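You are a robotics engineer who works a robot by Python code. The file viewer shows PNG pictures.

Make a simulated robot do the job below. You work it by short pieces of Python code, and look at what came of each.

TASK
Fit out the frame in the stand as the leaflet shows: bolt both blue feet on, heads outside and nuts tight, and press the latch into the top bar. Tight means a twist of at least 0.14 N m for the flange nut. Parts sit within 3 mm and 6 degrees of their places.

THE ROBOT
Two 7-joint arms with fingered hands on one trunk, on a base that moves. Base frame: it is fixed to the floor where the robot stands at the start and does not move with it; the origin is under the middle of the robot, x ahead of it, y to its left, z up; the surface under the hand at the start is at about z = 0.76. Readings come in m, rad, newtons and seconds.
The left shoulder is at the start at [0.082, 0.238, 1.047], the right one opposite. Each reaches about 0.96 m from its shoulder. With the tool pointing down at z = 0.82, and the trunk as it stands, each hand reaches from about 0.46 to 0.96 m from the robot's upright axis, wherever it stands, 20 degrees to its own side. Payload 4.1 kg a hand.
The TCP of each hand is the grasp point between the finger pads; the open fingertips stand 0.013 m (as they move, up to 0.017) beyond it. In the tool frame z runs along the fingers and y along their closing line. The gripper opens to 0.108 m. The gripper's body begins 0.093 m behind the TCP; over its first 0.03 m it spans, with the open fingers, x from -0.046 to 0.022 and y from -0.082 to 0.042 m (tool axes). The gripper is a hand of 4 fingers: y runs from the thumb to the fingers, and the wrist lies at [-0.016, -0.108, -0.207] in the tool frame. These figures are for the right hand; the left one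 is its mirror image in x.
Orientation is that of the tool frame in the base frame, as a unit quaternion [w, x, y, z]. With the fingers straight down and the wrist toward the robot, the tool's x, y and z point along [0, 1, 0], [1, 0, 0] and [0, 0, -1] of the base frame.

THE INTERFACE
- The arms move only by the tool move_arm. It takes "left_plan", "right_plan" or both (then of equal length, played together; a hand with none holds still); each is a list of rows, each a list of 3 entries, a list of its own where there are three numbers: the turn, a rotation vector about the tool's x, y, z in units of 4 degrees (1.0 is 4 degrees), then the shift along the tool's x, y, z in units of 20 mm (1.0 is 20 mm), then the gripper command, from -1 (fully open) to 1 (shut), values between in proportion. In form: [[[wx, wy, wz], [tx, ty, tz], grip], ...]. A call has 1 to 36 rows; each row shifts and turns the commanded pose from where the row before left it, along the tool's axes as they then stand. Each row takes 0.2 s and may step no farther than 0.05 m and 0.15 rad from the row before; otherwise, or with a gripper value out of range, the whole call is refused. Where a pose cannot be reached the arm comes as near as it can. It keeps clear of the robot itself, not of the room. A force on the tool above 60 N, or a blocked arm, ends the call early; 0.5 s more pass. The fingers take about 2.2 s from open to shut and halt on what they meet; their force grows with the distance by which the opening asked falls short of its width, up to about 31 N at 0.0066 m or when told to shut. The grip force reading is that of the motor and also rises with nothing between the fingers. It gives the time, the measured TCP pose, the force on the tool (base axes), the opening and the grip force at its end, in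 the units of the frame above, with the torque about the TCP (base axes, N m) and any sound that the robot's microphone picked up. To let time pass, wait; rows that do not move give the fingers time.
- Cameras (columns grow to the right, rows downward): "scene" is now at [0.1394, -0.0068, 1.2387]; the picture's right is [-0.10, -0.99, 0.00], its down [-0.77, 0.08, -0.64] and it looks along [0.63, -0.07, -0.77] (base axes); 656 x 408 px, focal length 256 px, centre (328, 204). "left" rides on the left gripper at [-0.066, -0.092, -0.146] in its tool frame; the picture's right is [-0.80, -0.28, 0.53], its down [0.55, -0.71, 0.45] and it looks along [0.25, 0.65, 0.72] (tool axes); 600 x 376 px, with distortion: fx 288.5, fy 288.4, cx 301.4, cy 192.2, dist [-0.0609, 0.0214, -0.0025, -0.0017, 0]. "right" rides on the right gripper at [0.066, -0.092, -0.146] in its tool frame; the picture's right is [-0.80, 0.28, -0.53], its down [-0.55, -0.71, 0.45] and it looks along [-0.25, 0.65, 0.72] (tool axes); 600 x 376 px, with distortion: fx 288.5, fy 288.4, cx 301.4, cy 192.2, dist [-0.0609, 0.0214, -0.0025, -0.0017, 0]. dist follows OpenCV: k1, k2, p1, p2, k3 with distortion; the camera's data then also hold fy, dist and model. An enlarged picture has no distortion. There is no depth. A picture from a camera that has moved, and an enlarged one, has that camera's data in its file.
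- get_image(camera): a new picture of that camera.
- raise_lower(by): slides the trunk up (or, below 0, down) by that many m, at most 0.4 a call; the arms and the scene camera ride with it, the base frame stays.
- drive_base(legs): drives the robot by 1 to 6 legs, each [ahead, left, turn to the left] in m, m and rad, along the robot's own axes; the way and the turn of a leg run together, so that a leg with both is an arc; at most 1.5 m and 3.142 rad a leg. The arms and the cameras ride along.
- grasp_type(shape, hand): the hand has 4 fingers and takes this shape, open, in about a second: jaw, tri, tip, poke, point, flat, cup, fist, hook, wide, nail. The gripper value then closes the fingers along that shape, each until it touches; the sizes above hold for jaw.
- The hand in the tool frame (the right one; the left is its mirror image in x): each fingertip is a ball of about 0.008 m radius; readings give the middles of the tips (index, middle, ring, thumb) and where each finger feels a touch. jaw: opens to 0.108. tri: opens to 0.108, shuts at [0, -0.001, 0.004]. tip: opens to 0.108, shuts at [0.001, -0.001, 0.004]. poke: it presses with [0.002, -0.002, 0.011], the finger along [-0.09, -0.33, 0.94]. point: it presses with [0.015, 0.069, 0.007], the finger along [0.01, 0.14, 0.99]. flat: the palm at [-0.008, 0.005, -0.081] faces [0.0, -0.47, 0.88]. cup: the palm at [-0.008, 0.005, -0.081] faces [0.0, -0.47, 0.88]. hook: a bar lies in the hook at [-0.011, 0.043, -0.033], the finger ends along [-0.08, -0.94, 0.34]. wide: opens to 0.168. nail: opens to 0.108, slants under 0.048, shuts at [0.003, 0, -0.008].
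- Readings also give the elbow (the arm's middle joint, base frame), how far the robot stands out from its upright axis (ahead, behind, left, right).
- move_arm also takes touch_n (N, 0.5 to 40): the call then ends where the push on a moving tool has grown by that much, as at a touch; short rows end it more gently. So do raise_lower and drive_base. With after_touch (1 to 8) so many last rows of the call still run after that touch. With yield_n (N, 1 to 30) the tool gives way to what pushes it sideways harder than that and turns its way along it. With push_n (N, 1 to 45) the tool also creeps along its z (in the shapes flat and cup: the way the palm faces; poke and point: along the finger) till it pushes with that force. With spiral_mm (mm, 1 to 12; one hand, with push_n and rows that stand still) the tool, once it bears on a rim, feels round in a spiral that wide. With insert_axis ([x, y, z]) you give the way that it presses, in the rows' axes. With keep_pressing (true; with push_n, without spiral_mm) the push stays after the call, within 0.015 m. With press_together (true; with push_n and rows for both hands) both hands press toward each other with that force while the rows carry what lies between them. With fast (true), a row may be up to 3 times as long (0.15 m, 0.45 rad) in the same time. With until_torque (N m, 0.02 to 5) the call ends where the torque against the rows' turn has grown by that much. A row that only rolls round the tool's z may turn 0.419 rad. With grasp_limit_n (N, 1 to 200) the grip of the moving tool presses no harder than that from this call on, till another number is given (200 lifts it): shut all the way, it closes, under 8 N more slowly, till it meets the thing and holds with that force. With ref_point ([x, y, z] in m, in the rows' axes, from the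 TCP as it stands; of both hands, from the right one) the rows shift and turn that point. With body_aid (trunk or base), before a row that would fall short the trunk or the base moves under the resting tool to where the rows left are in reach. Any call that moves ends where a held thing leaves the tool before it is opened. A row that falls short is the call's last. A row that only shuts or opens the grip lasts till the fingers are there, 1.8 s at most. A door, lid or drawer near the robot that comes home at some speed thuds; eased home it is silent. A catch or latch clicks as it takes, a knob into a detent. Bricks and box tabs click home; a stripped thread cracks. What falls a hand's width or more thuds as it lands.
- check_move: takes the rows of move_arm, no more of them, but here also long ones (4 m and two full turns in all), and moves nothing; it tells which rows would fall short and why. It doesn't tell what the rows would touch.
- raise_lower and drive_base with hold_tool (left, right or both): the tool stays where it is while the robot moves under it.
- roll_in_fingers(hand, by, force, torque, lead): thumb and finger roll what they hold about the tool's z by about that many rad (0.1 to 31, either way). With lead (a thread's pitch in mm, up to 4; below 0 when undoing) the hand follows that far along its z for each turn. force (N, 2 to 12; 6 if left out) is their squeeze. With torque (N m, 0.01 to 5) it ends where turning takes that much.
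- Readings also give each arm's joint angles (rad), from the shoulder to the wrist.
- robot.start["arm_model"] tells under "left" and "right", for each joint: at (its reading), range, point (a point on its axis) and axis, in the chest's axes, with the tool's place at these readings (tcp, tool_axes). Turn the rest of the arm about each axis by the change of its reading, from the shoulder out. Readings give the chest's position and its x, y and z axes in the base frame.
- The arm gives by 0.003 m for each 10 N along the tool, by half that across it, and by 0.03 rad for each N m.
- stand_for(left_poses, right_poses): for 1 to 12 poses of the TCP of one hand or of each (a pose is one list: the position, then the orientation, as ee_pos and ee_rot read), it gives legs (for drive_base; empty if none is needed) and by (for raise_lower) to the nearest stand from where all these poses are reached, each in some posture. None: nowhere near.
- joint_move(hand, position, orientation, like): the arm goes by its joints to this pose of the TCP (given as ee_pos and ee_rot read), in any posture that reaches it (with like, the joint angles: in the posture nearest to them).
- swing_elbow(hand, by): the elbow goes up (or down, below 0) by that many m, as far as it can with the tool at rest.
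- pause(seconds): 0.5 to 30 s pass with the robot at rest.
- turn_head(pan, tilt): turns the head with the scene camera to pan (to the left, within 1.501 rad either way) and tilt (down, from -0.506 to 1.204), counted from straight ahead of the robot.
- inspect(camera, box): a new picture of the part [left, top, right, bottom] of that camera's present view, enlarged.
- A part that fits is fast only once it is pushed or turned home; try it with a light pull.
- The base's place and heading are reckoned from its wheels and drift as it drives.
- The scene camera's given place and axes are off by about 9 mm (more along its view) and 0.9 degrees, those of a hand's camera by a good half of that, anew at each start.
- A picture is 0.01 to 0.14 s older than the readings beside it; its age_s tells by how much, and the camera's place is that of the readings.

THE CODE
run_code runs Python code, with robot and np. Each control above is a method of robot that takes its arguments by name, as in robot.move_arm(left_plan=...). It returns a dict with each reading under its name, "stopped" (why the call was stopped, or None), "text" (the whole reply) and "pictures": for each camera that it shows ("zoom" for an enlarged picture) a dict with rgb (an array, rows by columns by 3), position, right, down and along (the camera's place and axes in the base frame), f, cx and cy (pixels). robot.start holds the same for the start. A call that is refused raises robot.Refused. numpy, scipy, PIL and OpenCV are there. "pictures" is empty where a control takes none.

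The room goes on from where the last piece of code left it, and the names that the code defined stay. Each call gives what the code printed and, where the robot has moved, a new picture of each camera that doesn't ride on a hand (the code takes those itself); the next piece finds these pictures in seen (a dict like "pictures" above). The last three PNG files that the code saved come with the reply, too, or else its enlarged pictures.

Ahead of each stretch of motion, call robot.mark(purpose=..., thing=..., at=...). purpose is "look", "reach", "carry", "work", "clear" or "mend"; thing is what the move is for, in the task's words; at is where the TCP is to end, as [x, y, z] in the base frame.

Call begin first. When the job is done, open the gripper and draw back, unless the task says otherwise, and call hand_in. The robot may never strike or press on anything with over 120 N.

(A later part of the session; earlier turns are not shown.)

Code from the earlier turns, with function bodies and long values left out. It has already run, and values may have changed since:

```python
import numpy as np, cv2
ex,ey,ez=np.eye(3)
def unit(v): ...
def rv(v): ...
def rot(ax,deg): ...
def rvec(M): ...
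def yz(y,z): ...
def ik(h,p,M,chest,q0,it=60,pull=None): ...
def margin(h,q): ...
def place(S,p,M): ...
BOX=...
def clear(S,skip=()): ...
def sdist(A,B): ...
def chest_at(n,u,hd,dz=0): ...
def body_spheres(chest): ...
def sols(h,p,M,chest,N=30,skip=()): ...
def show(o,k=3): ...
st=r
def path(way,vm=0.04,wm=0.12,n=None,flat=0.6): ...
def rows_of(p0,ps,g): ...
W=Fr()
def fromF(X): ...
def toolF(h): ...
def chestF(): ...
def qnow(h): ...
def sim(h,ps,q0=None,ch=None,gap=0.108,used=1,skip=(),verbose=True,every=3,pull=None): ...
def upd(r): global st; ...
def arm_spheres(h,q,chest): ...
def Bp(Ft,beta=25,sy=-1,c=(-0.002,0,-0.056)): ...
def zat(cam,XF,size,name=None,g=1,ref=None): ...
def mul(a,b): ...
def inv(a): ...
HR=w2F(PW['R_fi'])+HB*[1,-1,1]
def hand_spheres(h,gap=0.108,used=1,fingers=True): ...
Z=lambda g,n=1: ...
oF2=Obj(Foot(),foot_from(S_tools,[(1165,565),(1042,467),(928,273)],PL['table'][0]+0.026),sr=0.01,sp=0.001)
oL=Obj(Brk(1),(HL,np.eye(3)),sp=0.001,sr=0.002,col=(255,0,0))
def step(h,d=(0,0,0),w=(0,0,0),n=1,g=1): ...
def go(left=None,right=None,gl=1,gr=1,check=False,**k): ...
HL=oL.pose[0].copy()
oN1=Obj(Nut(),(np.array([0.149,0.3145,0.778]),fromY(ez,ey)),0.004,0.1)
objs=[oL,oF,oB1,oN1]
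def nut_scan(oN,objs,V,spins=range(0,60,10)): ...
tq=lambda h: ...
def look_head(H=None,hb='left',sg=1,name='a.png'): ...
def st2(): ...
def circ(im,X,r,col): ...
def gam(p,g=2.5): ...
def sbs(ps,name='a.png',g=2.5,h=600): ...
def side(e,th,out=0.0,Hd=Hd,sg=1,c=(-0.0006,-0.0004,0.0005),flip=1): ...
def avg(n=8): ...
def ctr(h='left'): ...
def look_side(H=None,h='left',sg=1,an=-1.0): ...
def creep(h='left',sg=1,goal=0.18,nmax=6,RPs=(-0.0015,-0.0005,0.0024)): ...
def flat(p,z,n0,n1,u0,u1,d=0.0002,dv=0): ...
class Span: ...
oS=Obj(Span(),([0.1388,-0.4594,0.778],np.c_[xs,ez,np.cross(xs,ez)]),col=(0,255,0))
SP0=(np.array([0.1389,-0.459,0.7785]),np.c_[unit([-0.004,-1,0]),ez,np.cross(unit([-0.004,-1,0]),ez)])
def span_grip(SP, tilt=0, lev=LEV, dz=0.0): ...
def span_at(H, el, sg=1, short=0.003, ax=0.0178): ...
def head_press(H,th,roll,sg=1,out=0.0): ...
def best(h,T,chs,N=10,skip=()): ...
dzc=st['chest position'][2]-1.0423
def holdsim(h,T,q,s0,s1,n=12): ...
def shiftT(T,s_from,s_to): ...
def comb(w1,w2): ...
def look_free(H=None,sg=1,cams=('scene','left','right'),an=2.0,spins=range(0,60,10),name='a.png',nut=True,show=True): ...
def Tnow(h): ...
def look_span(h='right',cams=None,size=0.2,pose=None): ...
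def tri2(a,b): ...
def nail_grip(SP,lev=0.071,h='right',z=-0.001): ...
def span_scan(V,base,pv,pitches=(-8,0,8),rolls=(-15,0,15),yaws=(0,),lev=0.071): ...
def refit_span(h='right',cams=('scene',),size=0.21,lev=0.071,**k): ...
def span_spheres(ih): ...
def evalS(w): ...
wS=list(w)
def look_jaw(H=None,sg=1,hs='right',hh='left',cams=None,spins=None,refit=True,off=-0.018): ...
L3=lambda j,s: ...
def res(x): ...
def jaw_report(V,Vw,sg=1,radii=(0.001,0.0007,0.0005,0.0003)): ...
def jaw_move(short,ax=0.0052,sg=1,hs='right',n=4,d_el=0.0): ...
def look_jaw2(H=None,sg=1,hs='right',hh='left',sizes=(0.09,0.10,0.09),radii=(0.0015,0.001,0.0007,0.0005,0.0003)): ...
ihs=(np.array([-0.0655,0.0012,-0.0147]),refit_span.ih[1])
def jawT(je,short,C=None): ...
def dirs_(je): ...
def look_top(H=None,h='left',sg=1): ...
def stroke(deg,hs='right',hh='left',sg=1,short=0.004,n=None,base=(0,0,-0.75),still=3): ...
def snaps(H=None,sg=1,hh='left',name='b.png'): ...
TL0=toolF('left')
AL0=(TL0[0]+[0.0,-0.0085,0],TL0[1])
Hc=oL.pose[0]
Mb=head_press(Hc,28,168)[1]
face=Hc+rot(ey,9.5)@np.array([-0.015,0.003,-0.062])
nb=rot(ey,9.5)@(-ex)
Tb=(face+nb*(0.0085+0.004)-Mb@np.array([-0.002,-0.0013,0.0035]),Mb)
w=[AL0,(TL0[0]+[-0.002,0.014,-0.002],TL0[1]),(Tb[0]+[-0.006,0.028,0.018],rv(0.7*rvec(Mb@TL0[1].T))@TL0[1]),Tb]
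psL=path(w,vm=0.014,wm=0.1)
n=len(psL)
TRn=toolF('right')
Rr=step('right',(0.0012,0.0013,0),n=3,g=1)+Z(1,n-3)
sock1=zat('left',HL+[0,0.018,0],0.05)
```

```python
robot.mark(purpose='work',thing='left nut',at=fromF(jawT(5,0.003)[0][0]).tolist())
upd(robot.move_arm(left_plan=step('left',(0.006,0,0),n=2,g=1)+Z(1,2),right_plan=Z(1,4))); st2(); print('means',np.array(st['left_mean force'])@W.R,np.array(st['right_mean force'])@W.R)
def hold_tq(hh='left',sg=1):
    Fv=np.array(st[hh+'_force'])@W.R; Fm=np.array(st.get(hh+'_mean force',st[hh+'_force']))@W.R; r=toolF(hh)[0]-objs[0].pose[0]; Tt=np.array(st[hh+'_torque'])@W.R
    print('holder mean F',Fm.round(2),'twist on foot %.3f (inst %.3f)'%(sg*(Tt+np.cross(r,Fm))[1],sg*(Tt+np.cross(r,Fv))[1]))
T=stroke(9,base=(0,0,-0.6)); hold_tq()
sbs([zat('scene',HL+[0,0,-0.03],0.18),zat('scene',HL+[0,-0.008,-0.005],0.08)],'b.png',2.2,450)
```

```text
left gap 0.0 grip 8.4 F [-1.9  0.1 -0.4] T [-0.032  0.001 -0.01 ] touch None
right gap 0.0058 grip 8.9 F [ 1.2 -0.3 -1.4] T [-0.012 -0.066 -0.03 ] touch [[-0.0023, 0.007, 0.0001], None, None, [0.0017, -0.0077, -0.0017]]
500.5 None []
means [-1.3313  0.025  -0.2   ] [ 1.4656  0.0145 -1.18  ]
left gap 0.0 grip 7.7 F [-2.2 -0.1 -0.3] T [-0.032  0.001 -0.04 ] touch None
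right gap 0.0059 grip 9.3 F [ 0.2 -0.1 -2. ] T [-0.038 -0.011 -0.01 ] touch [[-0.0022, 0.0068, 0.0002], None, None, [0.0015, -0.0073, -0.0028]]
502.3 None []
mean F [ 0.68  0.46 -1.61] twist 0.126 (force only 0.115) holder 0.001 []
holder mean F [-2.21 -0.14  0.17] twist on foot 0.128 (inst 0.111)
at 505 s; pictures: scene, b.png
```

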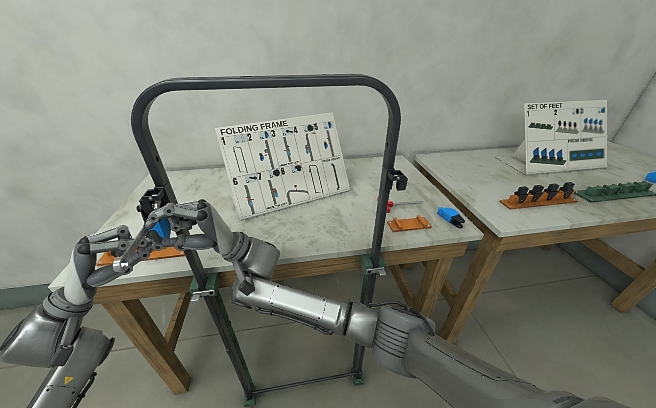

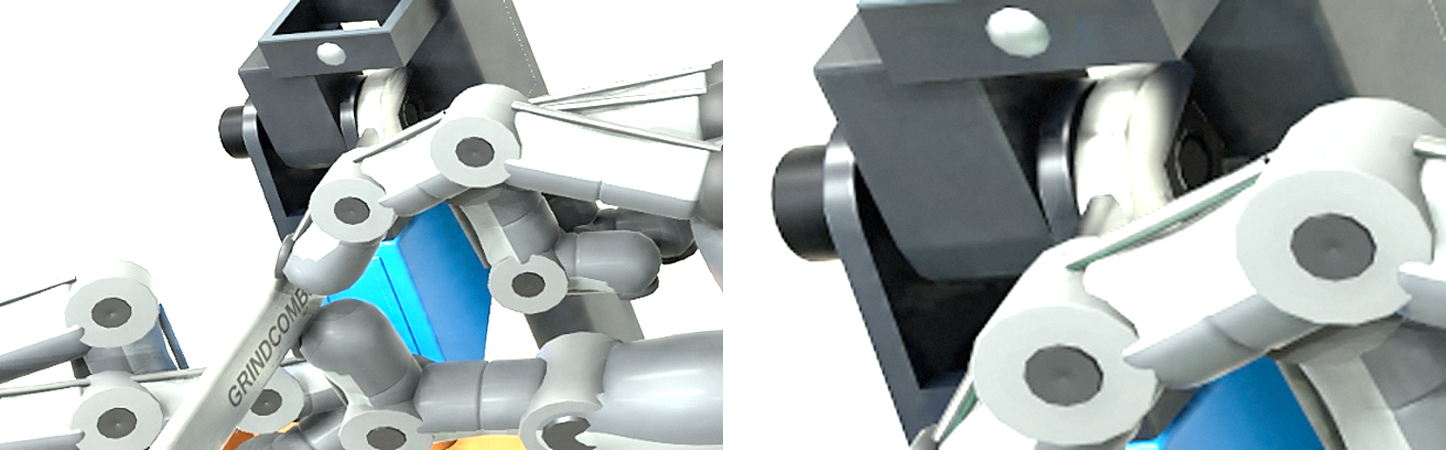

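```python
T=stroke(10,base=(0,0,-0.6)); hold_tq()
sbs([zat('scene',HL+[0,0,-0.03],0.18),zat('right',HL+[0,-0.012,-0.005],0.09)],'b.png',2.2,450)
```

```text
left gap 0.0 grip 7.7 F [-1.8 -0.   0.5] T [-0.037  0.02  -0.02 ] touch None
right gap 0.0054 grip 8.7 F [ 0.2 -0.4 -2.3] T [-0.02  -0.037 -0.03 ] touch [[-0.0025, 0.0052, -0.0001], None, None, [0.0007, -0.0066, -0.0026]]
508.3 None []
mean F [ 1.02 -0.11 -2.78] twist 0.219 (force only 0.182) holder 0.02 []
holder mean F [-2.18 -0.42  0.4 ] twist on foot 0.153 (inst 0.134)
at 511 s; pictures: scene, b.png
```

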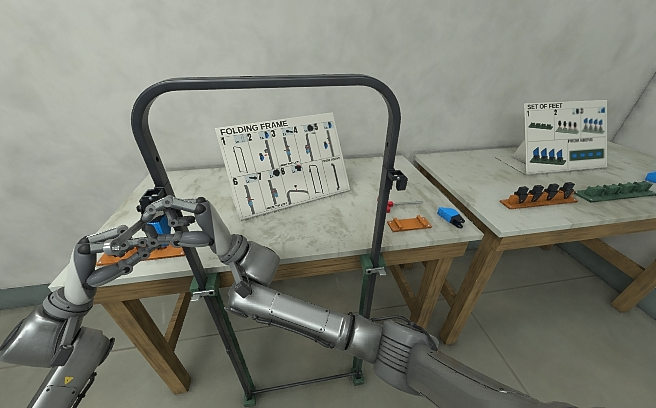

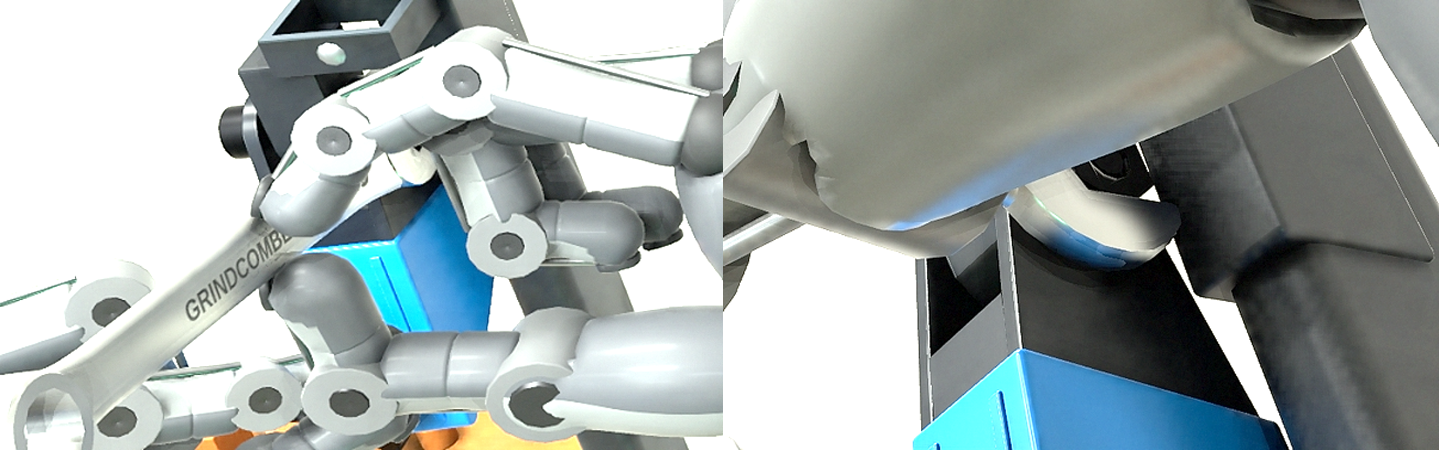

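```python
def push_foot(deg,hh='left',hs='right',sg=1,turn=0.6,base=(0,0,-0.6)):
    T0=toolF(hh); c=objs[0].pose[0]; n=max(2,int(round(abs(deg)/4)))
    ps=[(c+rot(ey,-sg*deg*s)@(T0[0]-c),rot(ey,-sg*deg*s*turn)@T0[1]) for s in np.arange(1,n+1)/n]
    upd(robot.move_arm(**{hh+'_plan':rows_of(T0,ps,1)+Z(1,3),hs+'_plan':Z(1,n+3)})); st2()
    ih=refit_span.ih; a=np.radians(15); RPn=ih[0]+ih[1]@np.array([np.cos(a),0,-np.sin(a)])*0.004
    Fm=np.array(st[hs+'_mean force'])@W.R-base; r=-toolF(hs)[1]@RPn; Tt=np.array(st[hs+'_torque'])@W.R
    print('spanner mean F',Fm.round(2),'twist %.3f (force only %.3f)'%(-sg*(Tt+np.cross(r,Fm))[1],-sg*np.cross(r,Fm)[1])); hold_tq(hh,sg)
push_foot(15)
sbs([zat('scene',HL+[0,0,-0.03],0.18),zat('right',HL+[0,-0.012,-0.005],0.09)],'b.png',2.2,450)
```

```text
left gap 0.0 grip 8.0 F [-2.7  1.1  0.2] T [-0.025  0.014 -0.03 ] touch None
right gap 0.0057 grip 8.8 F [ 0.5  0.6 -2.4] T [ 0.008 -0.029  0.   ] touch [[-0.0024, 0.0062, 0.0006], None, None, [0.0007, -0.0071, -0.0028]]
514.4 None []
spanner mean F [ 0.67 -0.18 -2.59] twist 0.202 (force only 0.174)
holder mean F [-3.27  0.44  0.02] twist on foot 0.218 (inst 0.187)
at 514 s; pictures: scene, b.png
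```

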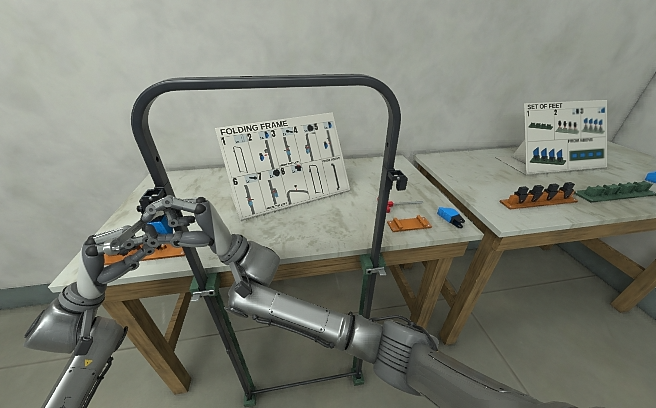

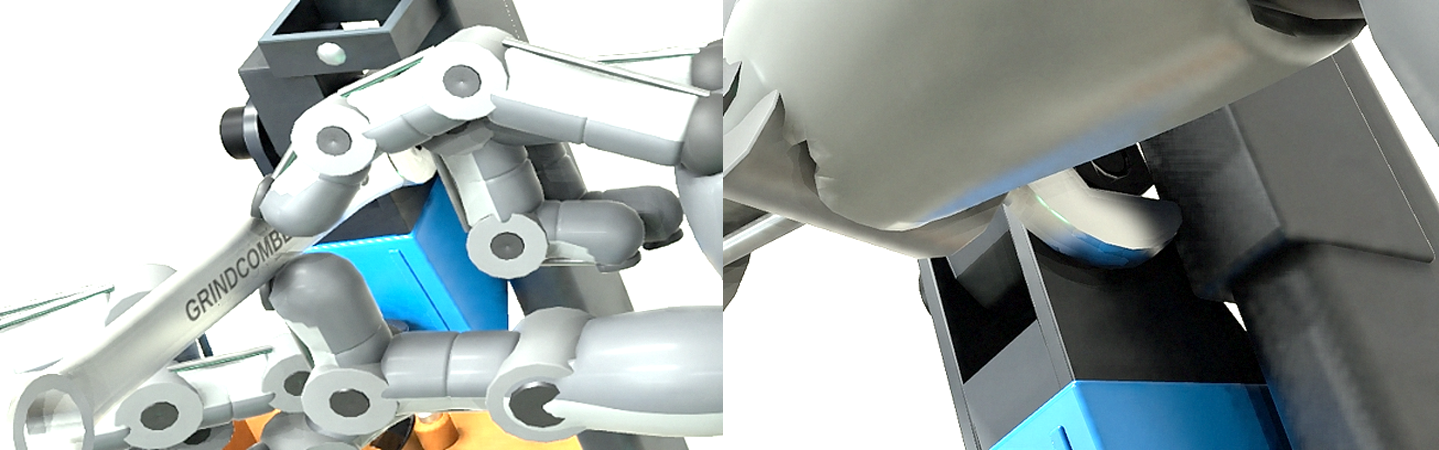

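```python
hp0=zat('scene',HL+[0,0.016,0],0.035)
push_foot(18)
hp1=zat('scene',HL+[0,0.016,0],0.035); sbs([hp0,hp1],'a.png',5,450)
sbs([zat('scene',HL+[0,0,-0.03],0.18),zat('left',HL+[0,0.01,-0.02],0.14)],'b.png',2.2,450)
```

```text
left gap 0.0 grip 8.3 F [-3.8  1.9 -2.4] T [ 0.026  0.018 -0.03 ] touch None
right gap 0.0057 grip 8.9 F [ 1.4 -0.8 -4.2] T [-0.033 -0.03  -0.01 ] touch [[-0.0018, 0.006, -0.0001], None, None, [0.0013, -0.0073, -0.0027]]
516.3 None []
spanner mean F [ 0.47 -1.   -3.51] twist 0.272 (force only 0.241)
holder mean F [-4.23  0.45 -2.52] twist on foot 0.294 (inst 0.266)
at 520 s; pictures: scene, a.png, b.png
```

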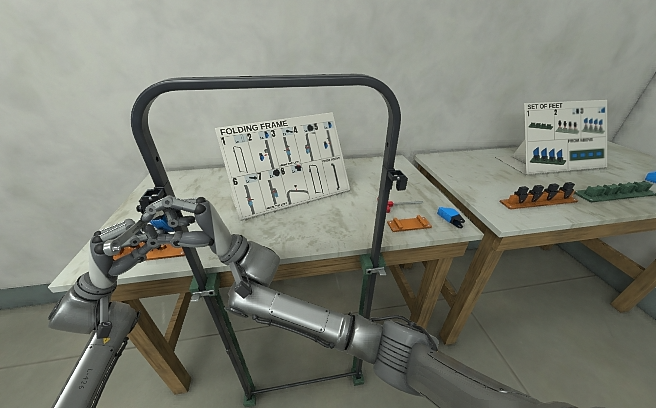

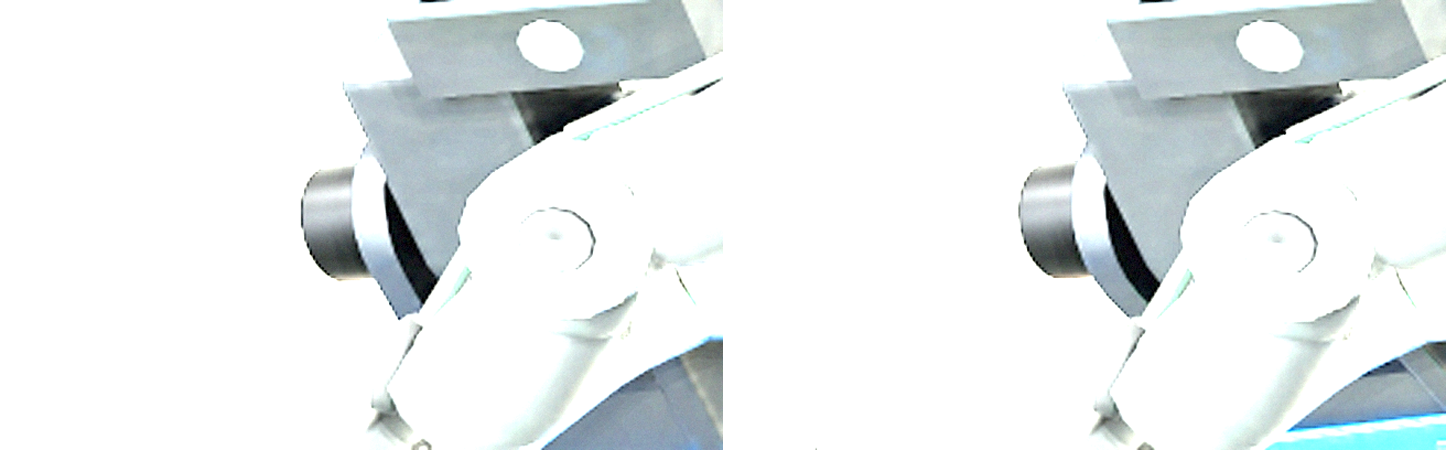

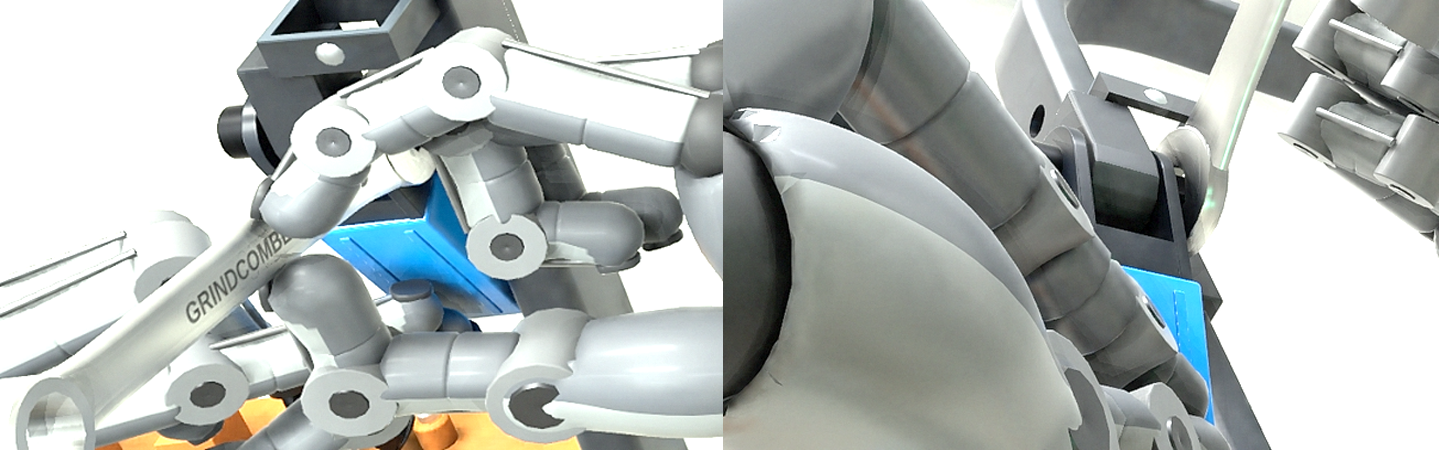

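```python
robot.mark(purpose='clear',thing='left nut',at=fromF(toolF('right')[0]+[-0.03,0,0]).tolist())
T0=toolF('left'); c=oL.pose[0]; ps=[(c+rot(ey,8*s)@(T0[0]-c),rot(ey,8*s*0.6)@T0[1]) for s in (0.5,1)]
Pj=mul(toolF('right'),refit_span.ih); a=np.radians(15); dj=Pj[1]@np.array([np.cos(a),0,-np.sin(a)]); dj[1]=0; dj=unit(dj); print(dj)
L=rows_of(T0,ps,1)+Z(1,6); Rr=Z(1,3)+step('right',-dj*0.004,n=1,g=1)+step('right',-dj*0.012,n=2,g=1)+step('right',-dj*0.016+[0,-0.003,0],n=2,g=1)
upd(robot.move_arm(left_plan=L,right_plan=Rr)); st2()
V,ih=refit_span(pitches=(-3,3),rolls=(-5,5))
sbs([zat('scene',HL+[0,0,-0.03],0.18),zat('right',HL+[0,-0.012,-0.015],0.12)],'b.png',2.2,450)
```

```text
[0.9997 0.     0.0255]
left gap 0.0 grip 7.9 F [-0.4 -0.3 -0.1] T [ 0.015 -0.016  0.04 ] touch None
right gap 0.005 grip 9.4 F [ 0.6 -0.  -1. ] T [ 0.006 -0.019 -0.02 ] touch [[-0.0009, 0.0058, -0.0004], None, None, [0.0005, -0.0058, -0.0035]]
522.6 None []
0.43837353903675147 (-3, -5, 0) jaw in hand [-67.2   1.8 -11.1] 
 [[-0.983  0.175  0.05 ]
 [ 0.014  0.35  -0.937]
 [-0.181 -0.92  -0.346]] handle at TCP [2.6 0.8 1.8]
at 529 s; pictures: scene, a.png, b.png
```

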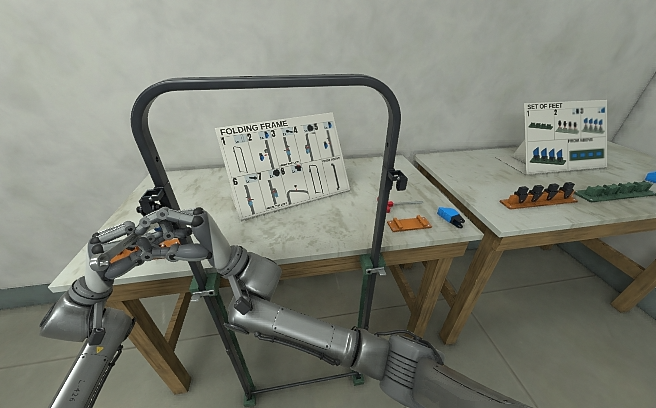

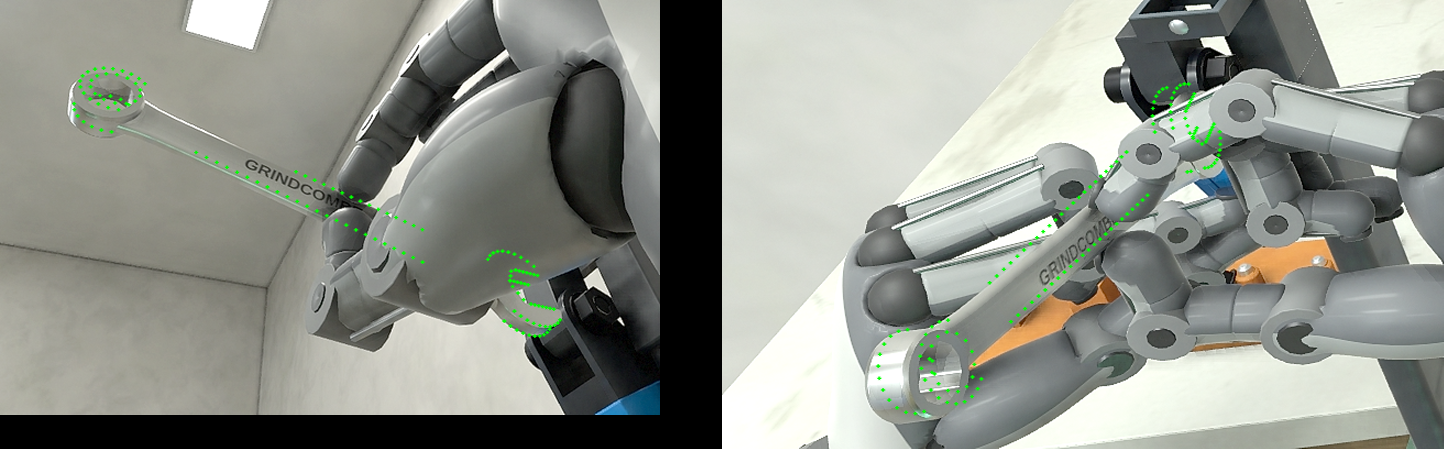

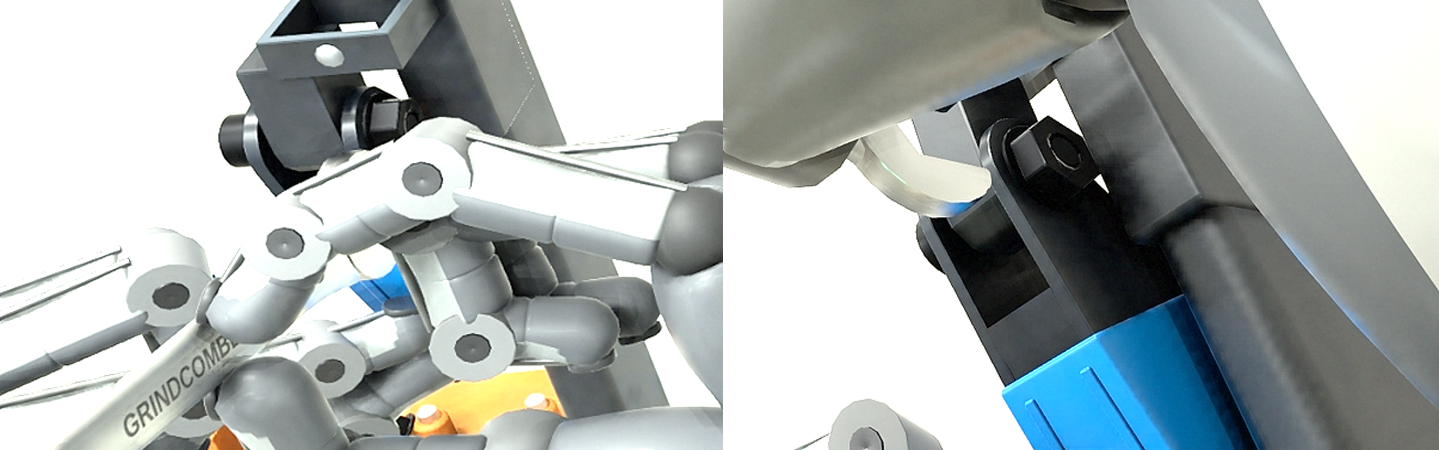

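```python
def AposeR(Ft,zf=-0.037,y=0.003): return Ft[0]+Ft[1]@[0.003,y,zf], Ft[1]@yz([np.cos(0.02),0,np.sin(0.02)],-ey)
BL=lambda Ft,back=0,beta=48:mul(Bp(Ft,beta,-1,(-0.0015,0,-0.0585)),([0,0,-back],np.eye(3)))
I0=(np.zeros(3),np.eye(3))
SA=place(hand_spheres('right',0.036,1),*AposeR(I0)); 
for be in (35,48,60):
    print(be,[round(sdist(SA,place(hand_spheres('left',g,2),*BL(I0,b,be))),4) for g,b in ((0.024,0),(0.04,0),(0.045,0.02))])
ch2=chestF(); TA=AposeR(oF2.pose); print(TA[0],TA[1].round(2)); show(sols('right',*TA,ch2,N=20),4)
Fm=(HR+[0,0,0],np.eye(3))
for stn in ((-0.66,-0.05,0),(-0.62,-0.18,0),(-0.66,-0.35,0)):
    print(stn); show(sols('left',*BL(Fm),chest_at(*stn,dzc),N=16),3)
```

```text
35 [np.float64(0.0104), np.float64(0.0102), np.float64(0.0111)]
48 [np.float64(0.012), np.float64(0.0115), np.float64(0.0155)]
60 [np.float64(0.0122), np.float64(0.0117), np.float64(0.0193)]
[ 0.1429 -0.5338  0.7751] [[ 0.98  0.19 -0.  ]
 [ 0.19 -0.98 -0.  ]
 [-0.    0.   -1.  ]]
   [ 1.54  0.95 -1.9   0.84 -1.72  1.22 -1.52] m 0.66 (0.131, 'brR') body 0.34 elbow [-0.2  -0.46  1.11]
   [ 1.34  0.97 -1.38  0.86 -2.09  1.41 -1.57] m 0.60 (0.131, 'brR') body 0.35 elbow [-0.21 -0.48  1.06]
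   [ 1.55  0.99 -1.98  1.28  1.3  -1.24  2.06] m 0.59 (0.088, 'brR') body 0.34 elbow [-0.21 -0.47  1.11]
   [ 1.3   0.97 -1.28  0.87 -2.16  1.44 -1.59] m 0.57 (0.131, 'brR') body 0.35 elbow [-0.22 -0.48  1.05]
(-0.66, -0.05, 0)
   [ 0.85  0.1  -1.    1.18 -2.12 -0.69  0.66] m 0.50 (0.06, 'clR') body 0.21 elbow [-0.28  0.16  0.81]
   [ 0.84  0.09 -0.97  1.18 -2.15 -0.67  0.67] m 0.49 (0.061, 'clR') body 0.21 elbow [-0.29  0.16  0.8 ]
   [ 1.46  0.14 -2.02  1.18 -1.05 -1.43  0.65] m 0.54 (0.059, 'clR') body 0.25 elbow [-0.2   0.12  0.99]
(-0.62, -0.18, 0)
   [ 0.59  0.35 -0.83  1.6  -2.27 -0.51  0.74] m 0.59 (0.065, 'clR') body 0.23 elbow [-0.31  0.15  0.76]
   [ 0.64  0.39 -0.92  1.59 -2.14 -0.59  0.66] m 0.73 (0.06, 'clR') body 0.24 elbow [-0.29  0.16  0.78]
   [ 0.85  0.49 -1.24  1.56 -1.8  -0.86  0.5 ] m 0.89 (0.051, 'clR') body 0.28 elbow [-0.24  0.17  0.84]
(-0.66, -0.35, 0)
   [ 0.65  0.78 -0.91  1.63 -2.18 -0.74  1.02] m 0.68 (0.082, 'clR') body 0.31 elbow [-0.35  0.12  0.84]
   [ 0.72  0.82 -1.03  1.62 -2.07 -0.82  0.96] m 0.79 (0.079, 'clR') body 0.32 elbow [-0.34  0.12  0.87]
   [ 0.62  0.77 -0.87  1.63 -2.22 -0.71  1.05] m 0.64 (0.082, 'clR') body 0.31 elbow [-0.35  0.11  0.84]
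at 529 s; pictures: none, as the robot has not moved
```

```python
import inspect as _i
from PIL import Image
ps=[robot.get_image(camera=c)['pictures'][c] for c in ('scene','left','right')]
for c,p in zip(('scene','left','right'),ps): Image.fromarray(p['rgb']).resize((p['rgb'].shape[1]*2,p['rgb'].shape[0]*2),Image.LANCZOS).save(c+'.png')
print(toolF('left'),toolF('right')); print(BOX); print(SP0, refit_span.ih, ihs)
print([ (np.array(w[0]).round(3)) for w in wS])
```

```text
(array([-0.0005,  0.2572,  0.9322]), array([[ 0.8908, -0.0791,  0.4474],
       [ 0.4536,  0.0961, -0.886 ],
       [ 0.0271,  0.9922,  0.1215]])) (array([-0.0972,  0.2315,  1.0092]), array([[-0.9509,  0.2555, -0.1747],
       [-0.2352, -0.2296,  0.9444],
       [ 0.2012,  0.9392,  0.2784]]))
{'legL': ([0.012, 0.223, 0], [0.048, 0.241, 1.21]), 'legR': ([0.012, -0.241, 0], [0.048, -0.223, 1.21]), 'bar': ([0.012, -0.237, 1.193], [0.048, 0.237, 1.218]), 'brL': ([-0.011, 0.223, 0.986], [0.04, 0.262, 1.032]), 'brR': ([-0.011, -0.262, 0.986], [0.04, -0.223, 1.032]), 'clL': ([-0.03, 0.19, 0.0], [0.07, 0.265, 0.745]), 'clR': ([-0.03, -0.265, 0.0], [0.07, -0.19, 0.745]), 'table': ([0.05, -1.6, 0], [0.68, 0.57, 0.7585]), 'wall': ([0.66, -3, 0], [2, 3, 3]), 'footL': ([-0.021, 0.239, 0.91], [0.024, 0.275, 1.008]), 'tray': ([0.11, 0.28, 0.75], [0.185, 0.53, 0.767]), 'bolt2': ([0.138, 0.378, 0.76], [0.158, 0.43, 0.809]), 'nut2': ([0.14, 0.345, 0.76], [0.158, 0.37, 0.784]), 'latch': ([0.135, 0.44, 0.76], [0.165, 0.5, 0.8])}
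(array([ 0.1389, -0.459 ,  0.7785]), array([[-0.004,  0.   , -1.   ],
       [-1.   ,  0.   ,  0.004],
       [ 0.   ,  1.   ,  0.   ]])) (array([-0.0672,  0.0018, -0.0111]), array([[-0.9833,  0.1749,  0.0502],
       [ 0.0144,  0.3497, -0.9368],
       [-0.1814, -0.9204, -0.3464]])) (array([-0.0655,  0.0012, -0.0147]), array([[-0.972 ,  0.2324,  0.0342],
       [ 0.0208,  0.2302, -0.9729],
       [-0.234 , -0.945 , -0.2286]]))
[array([ 0.134, -0.395,  0.823]), array([ 0.113, -0.398,  0.873]), array([ 0.069, -0.407,  0.958]), array([-0.123, -0.181,  1.041]), array([-0.115,  0.115,  0.999]), array([-0.098,  0.235,  1.003])]
at 532 s; pictures: scene.png, left.png, right.png
```

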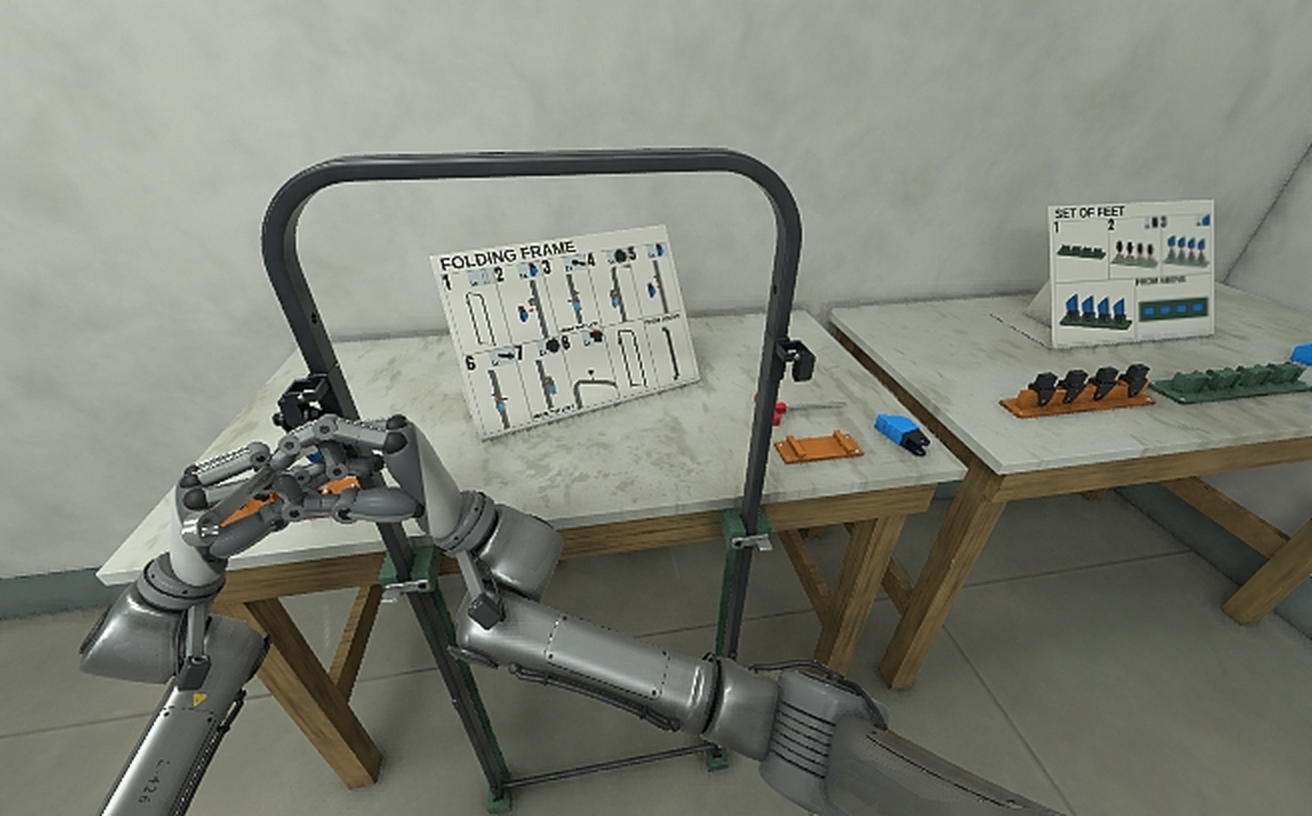

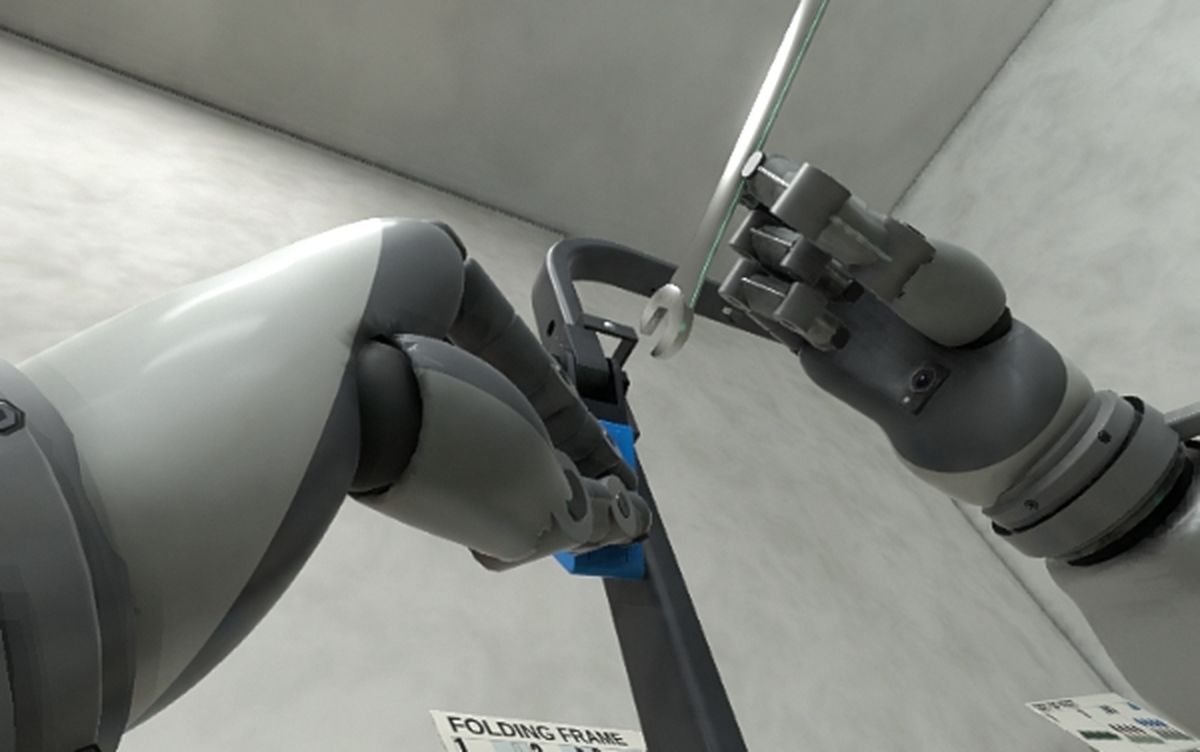

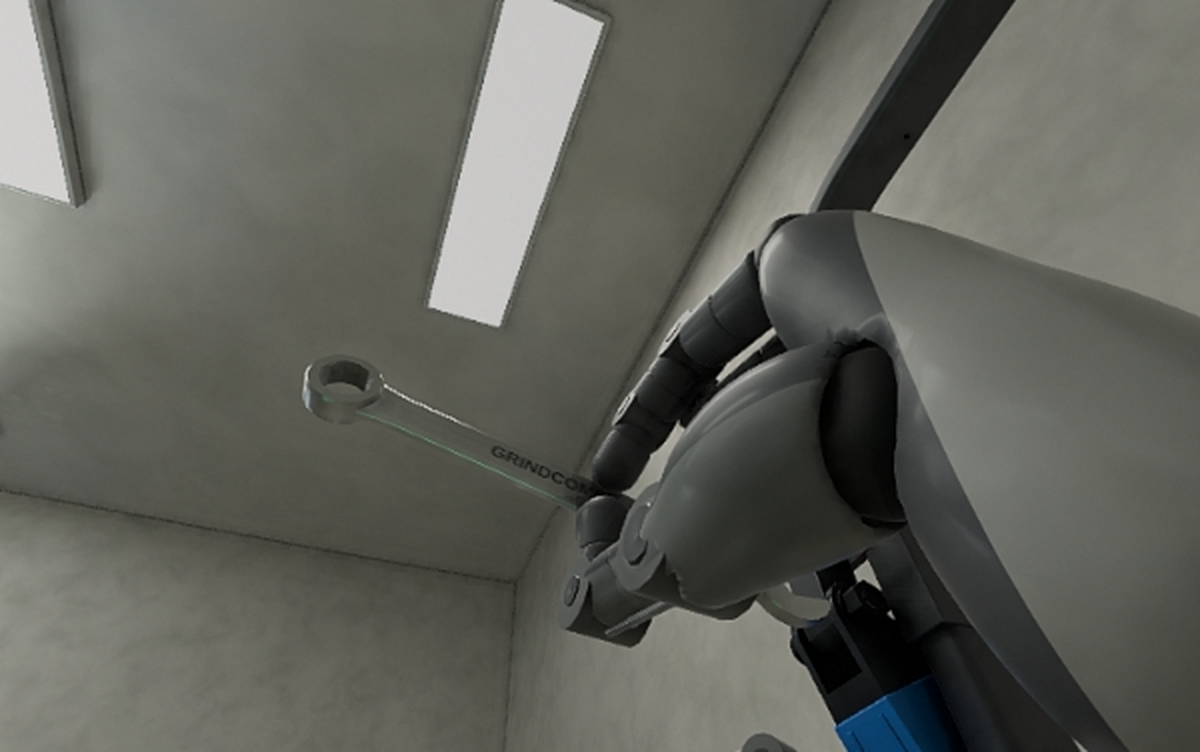

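```python
def sim2(h,ps,q0,ch,gap=0.02,used=1,extra=None,skip=(),other=None,verbose=True):
    q=q0.copy(); R_=[]
    for i,(p,M) in enumerate(ps):
        q,e=ik(h,p,M,ch,q,it=15); g=gap[i] if np.ndim(gap) else gap
        Sa=arm_spheres(h,q,ch); Sh=place(hand_spheres(h,g,used),p,M); So=place(extra,p,M) if extra is not None else None
        ca=clear(Sa,skip); chd=clear(Sh,skip); co=clear(So,skip) if So is not None else (9,'')
        b=sdist(np.vstack([Sa[4:],Sh]),body_spheres(ch)); S=np.vstack([Sa,Sh]+([So] if So is not None else []))
        R_.append(dict(q=q.copy(),e=e,m=margin(h,q),ca=ca,ch=chd,co=co,b=b,S=S,mu=sdist(S,other[min(i,len(other)-1)]) if other is not None else 9))
    if verbose:
        f=lambda k:min((round(float(r[k][0]),3),r[k][1],i) for i,r in enumerate(R_))
        print(h,'n',len(ps),'err %.4f'%max(r['e'] for r in R_),'margin %.2f'%min(r['m'] for r in R_),'arm',f('ca'),'hand',f('ch'),'obj',f('co'),'body %.3f'%min(r['b'] for r in R_),'mutual %.3f'%min(r['mu'] for r in R_),'maxdq %.2f'%max([np.abs(a['q']-b_['q']).max() for a,b_ in zip(R_,R_[1:])]+[0]),'q end',q.round(2))
    return R_
mid=SP0[0]-SP0[1][:,0]*0.075
SP1=(mid+rot(ez,8)@(SP0[0]-mid),rot(ez,8)@SP0[1]); print(SP1)
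TP=mul(SP1,inv(ihs)); print(TP)
for w in wS: print(w[0].round(3),np.degrees(rvec(w[1]@TP[1].T)).round(0))
ch=chestF(); TR0=Tnow('right'); TL0=Tnow('left'); print(TR0,TL0)
wB=[TR0,(wS[4][0]+[-0.02,0,0.005],wS[4][1]),wS[3],wS[2],(TP[0]+[-0.018,0,0.092],rv(0.5*rvec(wS[1][1]@TP[1].T))@TP[1]),(TP[0]+[0,0,0.028],TP[1])]
pB=path(wB,vm=0.045,wm=0.13); R1=sim2('right',pB,qnow('right'),ch,0.011,1,span_spheres(ihs))
print([round(r['ch'][0],3) for r in R1]); print([round(r['co'][0],3) for r in R1])
```

```text
(array([ 0.1493, -0.4583,  0.7785]), array([[ 0.1352,  0.    , -0.9908],
       [-0.9908,  0.    , -0.1352],
       [ 0.    ,  1.    ,  0.    ]]))
(array([ 0.1402, -0.3918,  0.7796]), array([[-0.1653,  0.9668,  0.1948],
       [ 0.9585,  0.111 ,  0.2628],
       [ 0.2324,  0.2302, -0.945 ]]))
[ 0.134 -0.395  0.823] [-14.  14. -20.]
[ 0.113 -0.398  0.873] [ 13. -21. -17.]
[ 0.069 -0.407  0.958] [ 61. -43.  18.]
[-0.123 -0.181  1.041] [ 58. -91.  44.]
[-0.115  0.115  0.999] [ 91. -61.  50.]
[-0.098  0.235  1.003] [ 80. -64.  48.]
(array([-0.0968,  0.2317,  1.009 ]), array([[-0.9515,  0.2536, -0.1743],
       [-0.2349, -0.2326,  0.9438],
       [ 0.1988,  0.9389,  0.2809]])) (array([-0.0021,  0.2577,  0.9319]), array([[ 0.8917, -0.0788,  0.4458],
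       [ 0.452 ,  0.0986, -0.8866],
       [ 0.0259,  0.992 ,  0.1235]]))
right n 39 err 0.0002 margin 0.42 arm (0.055, 'legR', 11) hand (0.034, 'table', 38) obj (0.01, 'footL', 0) body 0.166 mutual 9.000 maxdq 0.18 q end [ 1.    1.28 -1.18  1.7   1.11 -0.47  0.79]
[0.045, 0.054, 0.069, 0.088, 0.11, 0.134, 0.14, 0.138, 0.137, 0.11, 0.082, 0.071, 0.073, 0.077, 0.076, 0.062, 0.054, 0.046, 0.068, 0.096, 0.099, 0.097, 0.104, 0.116, 0.129, 0.144, 0.149, 0.145, 0.138, 0.12, 0.104, 0.092, 0.085, 0.083, 0.076, 0.061, 0.048, 0.039, 0.034]
[0.01, 0.02, 0.033, 0.05, 0.073, 0.098, 0.126, 0.161, 0.189, 0.179, 0.151, 0.111, 0.077, 0.052, 0.041, 0.026, 0.036, 0.053, 0.067, 0.073, 0.084, 0.093, 0.092, 0.086, 0.08, 0.074, 0.072, 0.073, 0.079, 0.084, 0.086, 0.088, 0.089, 0.091, 0.08, 0.066, 0.053, 0.043, 0.038]
at 535 s; pictures: 1184_zoom.png, 1185_zoom.png
```

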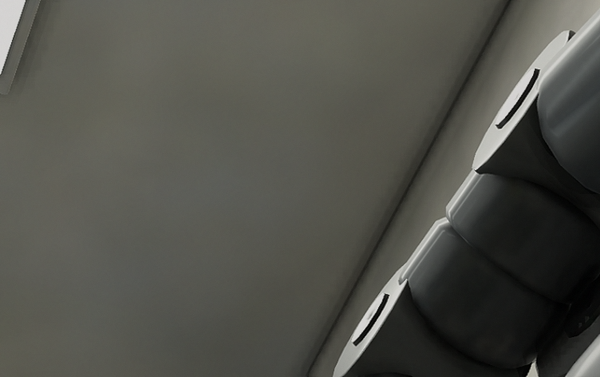

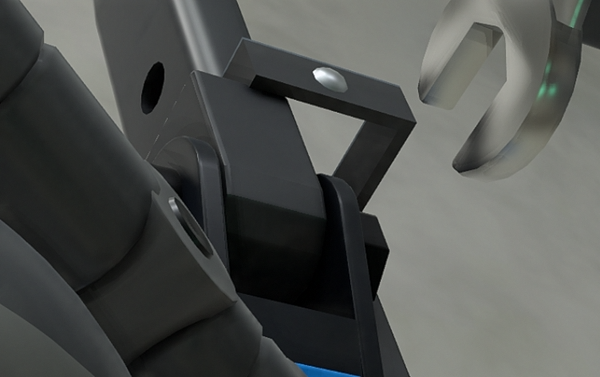

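```python
Mmid=rv(0.55*rvec(wS[2][1]@wS[3][1].T))@wS[3][1]
wB=[TR0,(wS[4][0]+[-0.03,0,0.005],wS[4][1]),(np.array([-0.148,-0.16,1.035]),wS[3][1]),(np.array([-0.055,-0.365,1.005]),Mmid),(wS[2][0]+[0,0,-0.02],rv(0.25*rvec(TP[1]@wS[2][1].T))@wS[2][1]),(TP[0]+[-0.016,0,0.08],rv(0.4*rvec(wS[1][1]@TP[1].T))@TP[1]),(TP[0]+[0,0,0.028],TP[1])]
pB=path(wB,vm=0.047,wm=0.135); n=len(pB); print(n)
c=objs[0].pose[0]
arc=lambda d:(c+rot(ey,d)@(TL0[0]-c),rot(ey,d*0.6)@TL0[1])
A3=arc(26); wL=[TL0,arc(9),arc(18),A3,(A3[0]+[-0.025,0.02,-0.002],A3[1])]
pL=path(wL,n=16); pL=[TL0]*3+pL; pL+= [pL[-1]]*(n-len(pL))
RL=sim2('left',pL,qnow('left'),ch,0.002,1,skip=('footL',))
R1=sim2('right',pB,qnow('right'),ch,0.011,1,span_spheres(ihs),other=[r['S'] for r in RL])
print([round(float(r['ch'][0]),3) for r in R1]); print([round(float(r['co'][0]),3) for r in R1]); print([round(float(r['mu']),3) for r in R1][:8]); print(pL[-1])
```

```text
36
left n 36 err 0.0001 margin 0.65 arm (0.074, 'table', 0) hand (0.009, 'legL', 0) obj (9.0, '', 0) body 0.212 mutual 9.000 maxdq 0.04 q end [-0.04  0.62  0.04  1.86 -0.26  0.78  1.49]
right n 36 err 0.0002 margin 0.42 arm (0.072, 'clR', 9) hand (0.034, 'table', 35) obj (0.011, 'footL', 0) body 0.163 mutual 0.047 maxdq 0.19 q end [ 1.2   1.31 -1.49  1.7   1.05 -0.32  0.95]
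[0.046, 0.057, 0.075, 0.098, 0.124, 0.15, 0.148, 0.15, 0.13, 0.104, 0.094, 0.098, 0.105, 0.098, 0.091, 0.087, 0.089, 0.097, 0.102, 0.111, 0.122, 0.131, 0.138, 0.144, 0.148, 0.14, 0.132, 0.123, 0.111, 0.095, 0.086, 0.08, 0.064, 0.05, 0.039, 0.034]
[0.011, 0.023, 0.039, 0.06, 0.086, 0.115, 0.148, 0.189, 0.189, 0.169, 0.128, 0.095, 0.074, 0.063, 0.055, 0.074, 0.093, 0.103, 0.103, 0.095, 0.086, 0.082, 0.081, 0.076, 0.071, 0.071, 0.077, 0.08, 0.082, 0.085, 0.088, 0.083, 0.069, 0.055, 0.043, 0.038]
[0.047, 0.057, 0.071, 0.091, 0.114, 0.141, 0.175, 0.217]
(array([-0.0545,  0.2777,  0.9381]), array([[ 0.8658,  0.1909,  0.4626],
       [ 0.452 ,  0.0986, -0.8866],
       [-0.2149,  0.9766, -0.0009]]))
at 535 s; pictures: none, as the robot has not moved
```

```python
robot.mark(purpose='carry',thing='spanner',at=fromF(pB[-1][0]).tolist())
r=go(left=(TL0,pL),right=(TR0,pB),gl=1,gr=1,check=True); st2(); print(toolF('right')[0],toolF('left')[0])
V=look_free(cams=('scene','left'),name='b.png')
V2,ih=refit_span(cams=('scene',),size=0.22)
print(oS.pose)
```

```text
every row is in reach
left gap 0.0 grip 8.0 F [-0.9  0.3  0.5] T [0.014 0.025 0.02 ] touch None
right gap 0.0 grip 8.8 F [ 0.4  0.  -0.5] T [-0.014 -0.025  0.   ] touch None
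541.3 stopped in row 26 (right hand): the held thing left the tool; the commanded pose is now the measured one []
[ 0.0765 -0.4104  0.9324] [-0.0536  0.2757  0.9392]
foot (array([-0.59,  0.55, -1.35]), array([-0.89,  1.44,  0.12])) head [ 0.04 12.77 -1.44] nut [  0.31 -11.88  -1.58] corner elev 5.5
0.18425255769979001 (0, 0, 0) jaw in hand [-66.6   1.3 -11.8] 
 [[-0.982  0.181  0.051]
 [ 0.011  0.33  -0.944]
 [-0.187 -0.926 -0.326]] handle at TCP [3.1 0.5 1.5]
(array([ 0.1097, -0.457 ,  0.896 ]), array([[ 0.4704, -0.2818, -0.8362],
       [-0.6937, -0.7038, -0.1531],
       [-0.5454,  0.6521, -0.5266]]))
at 546 s; pictures: scene, b.png, a.png
```

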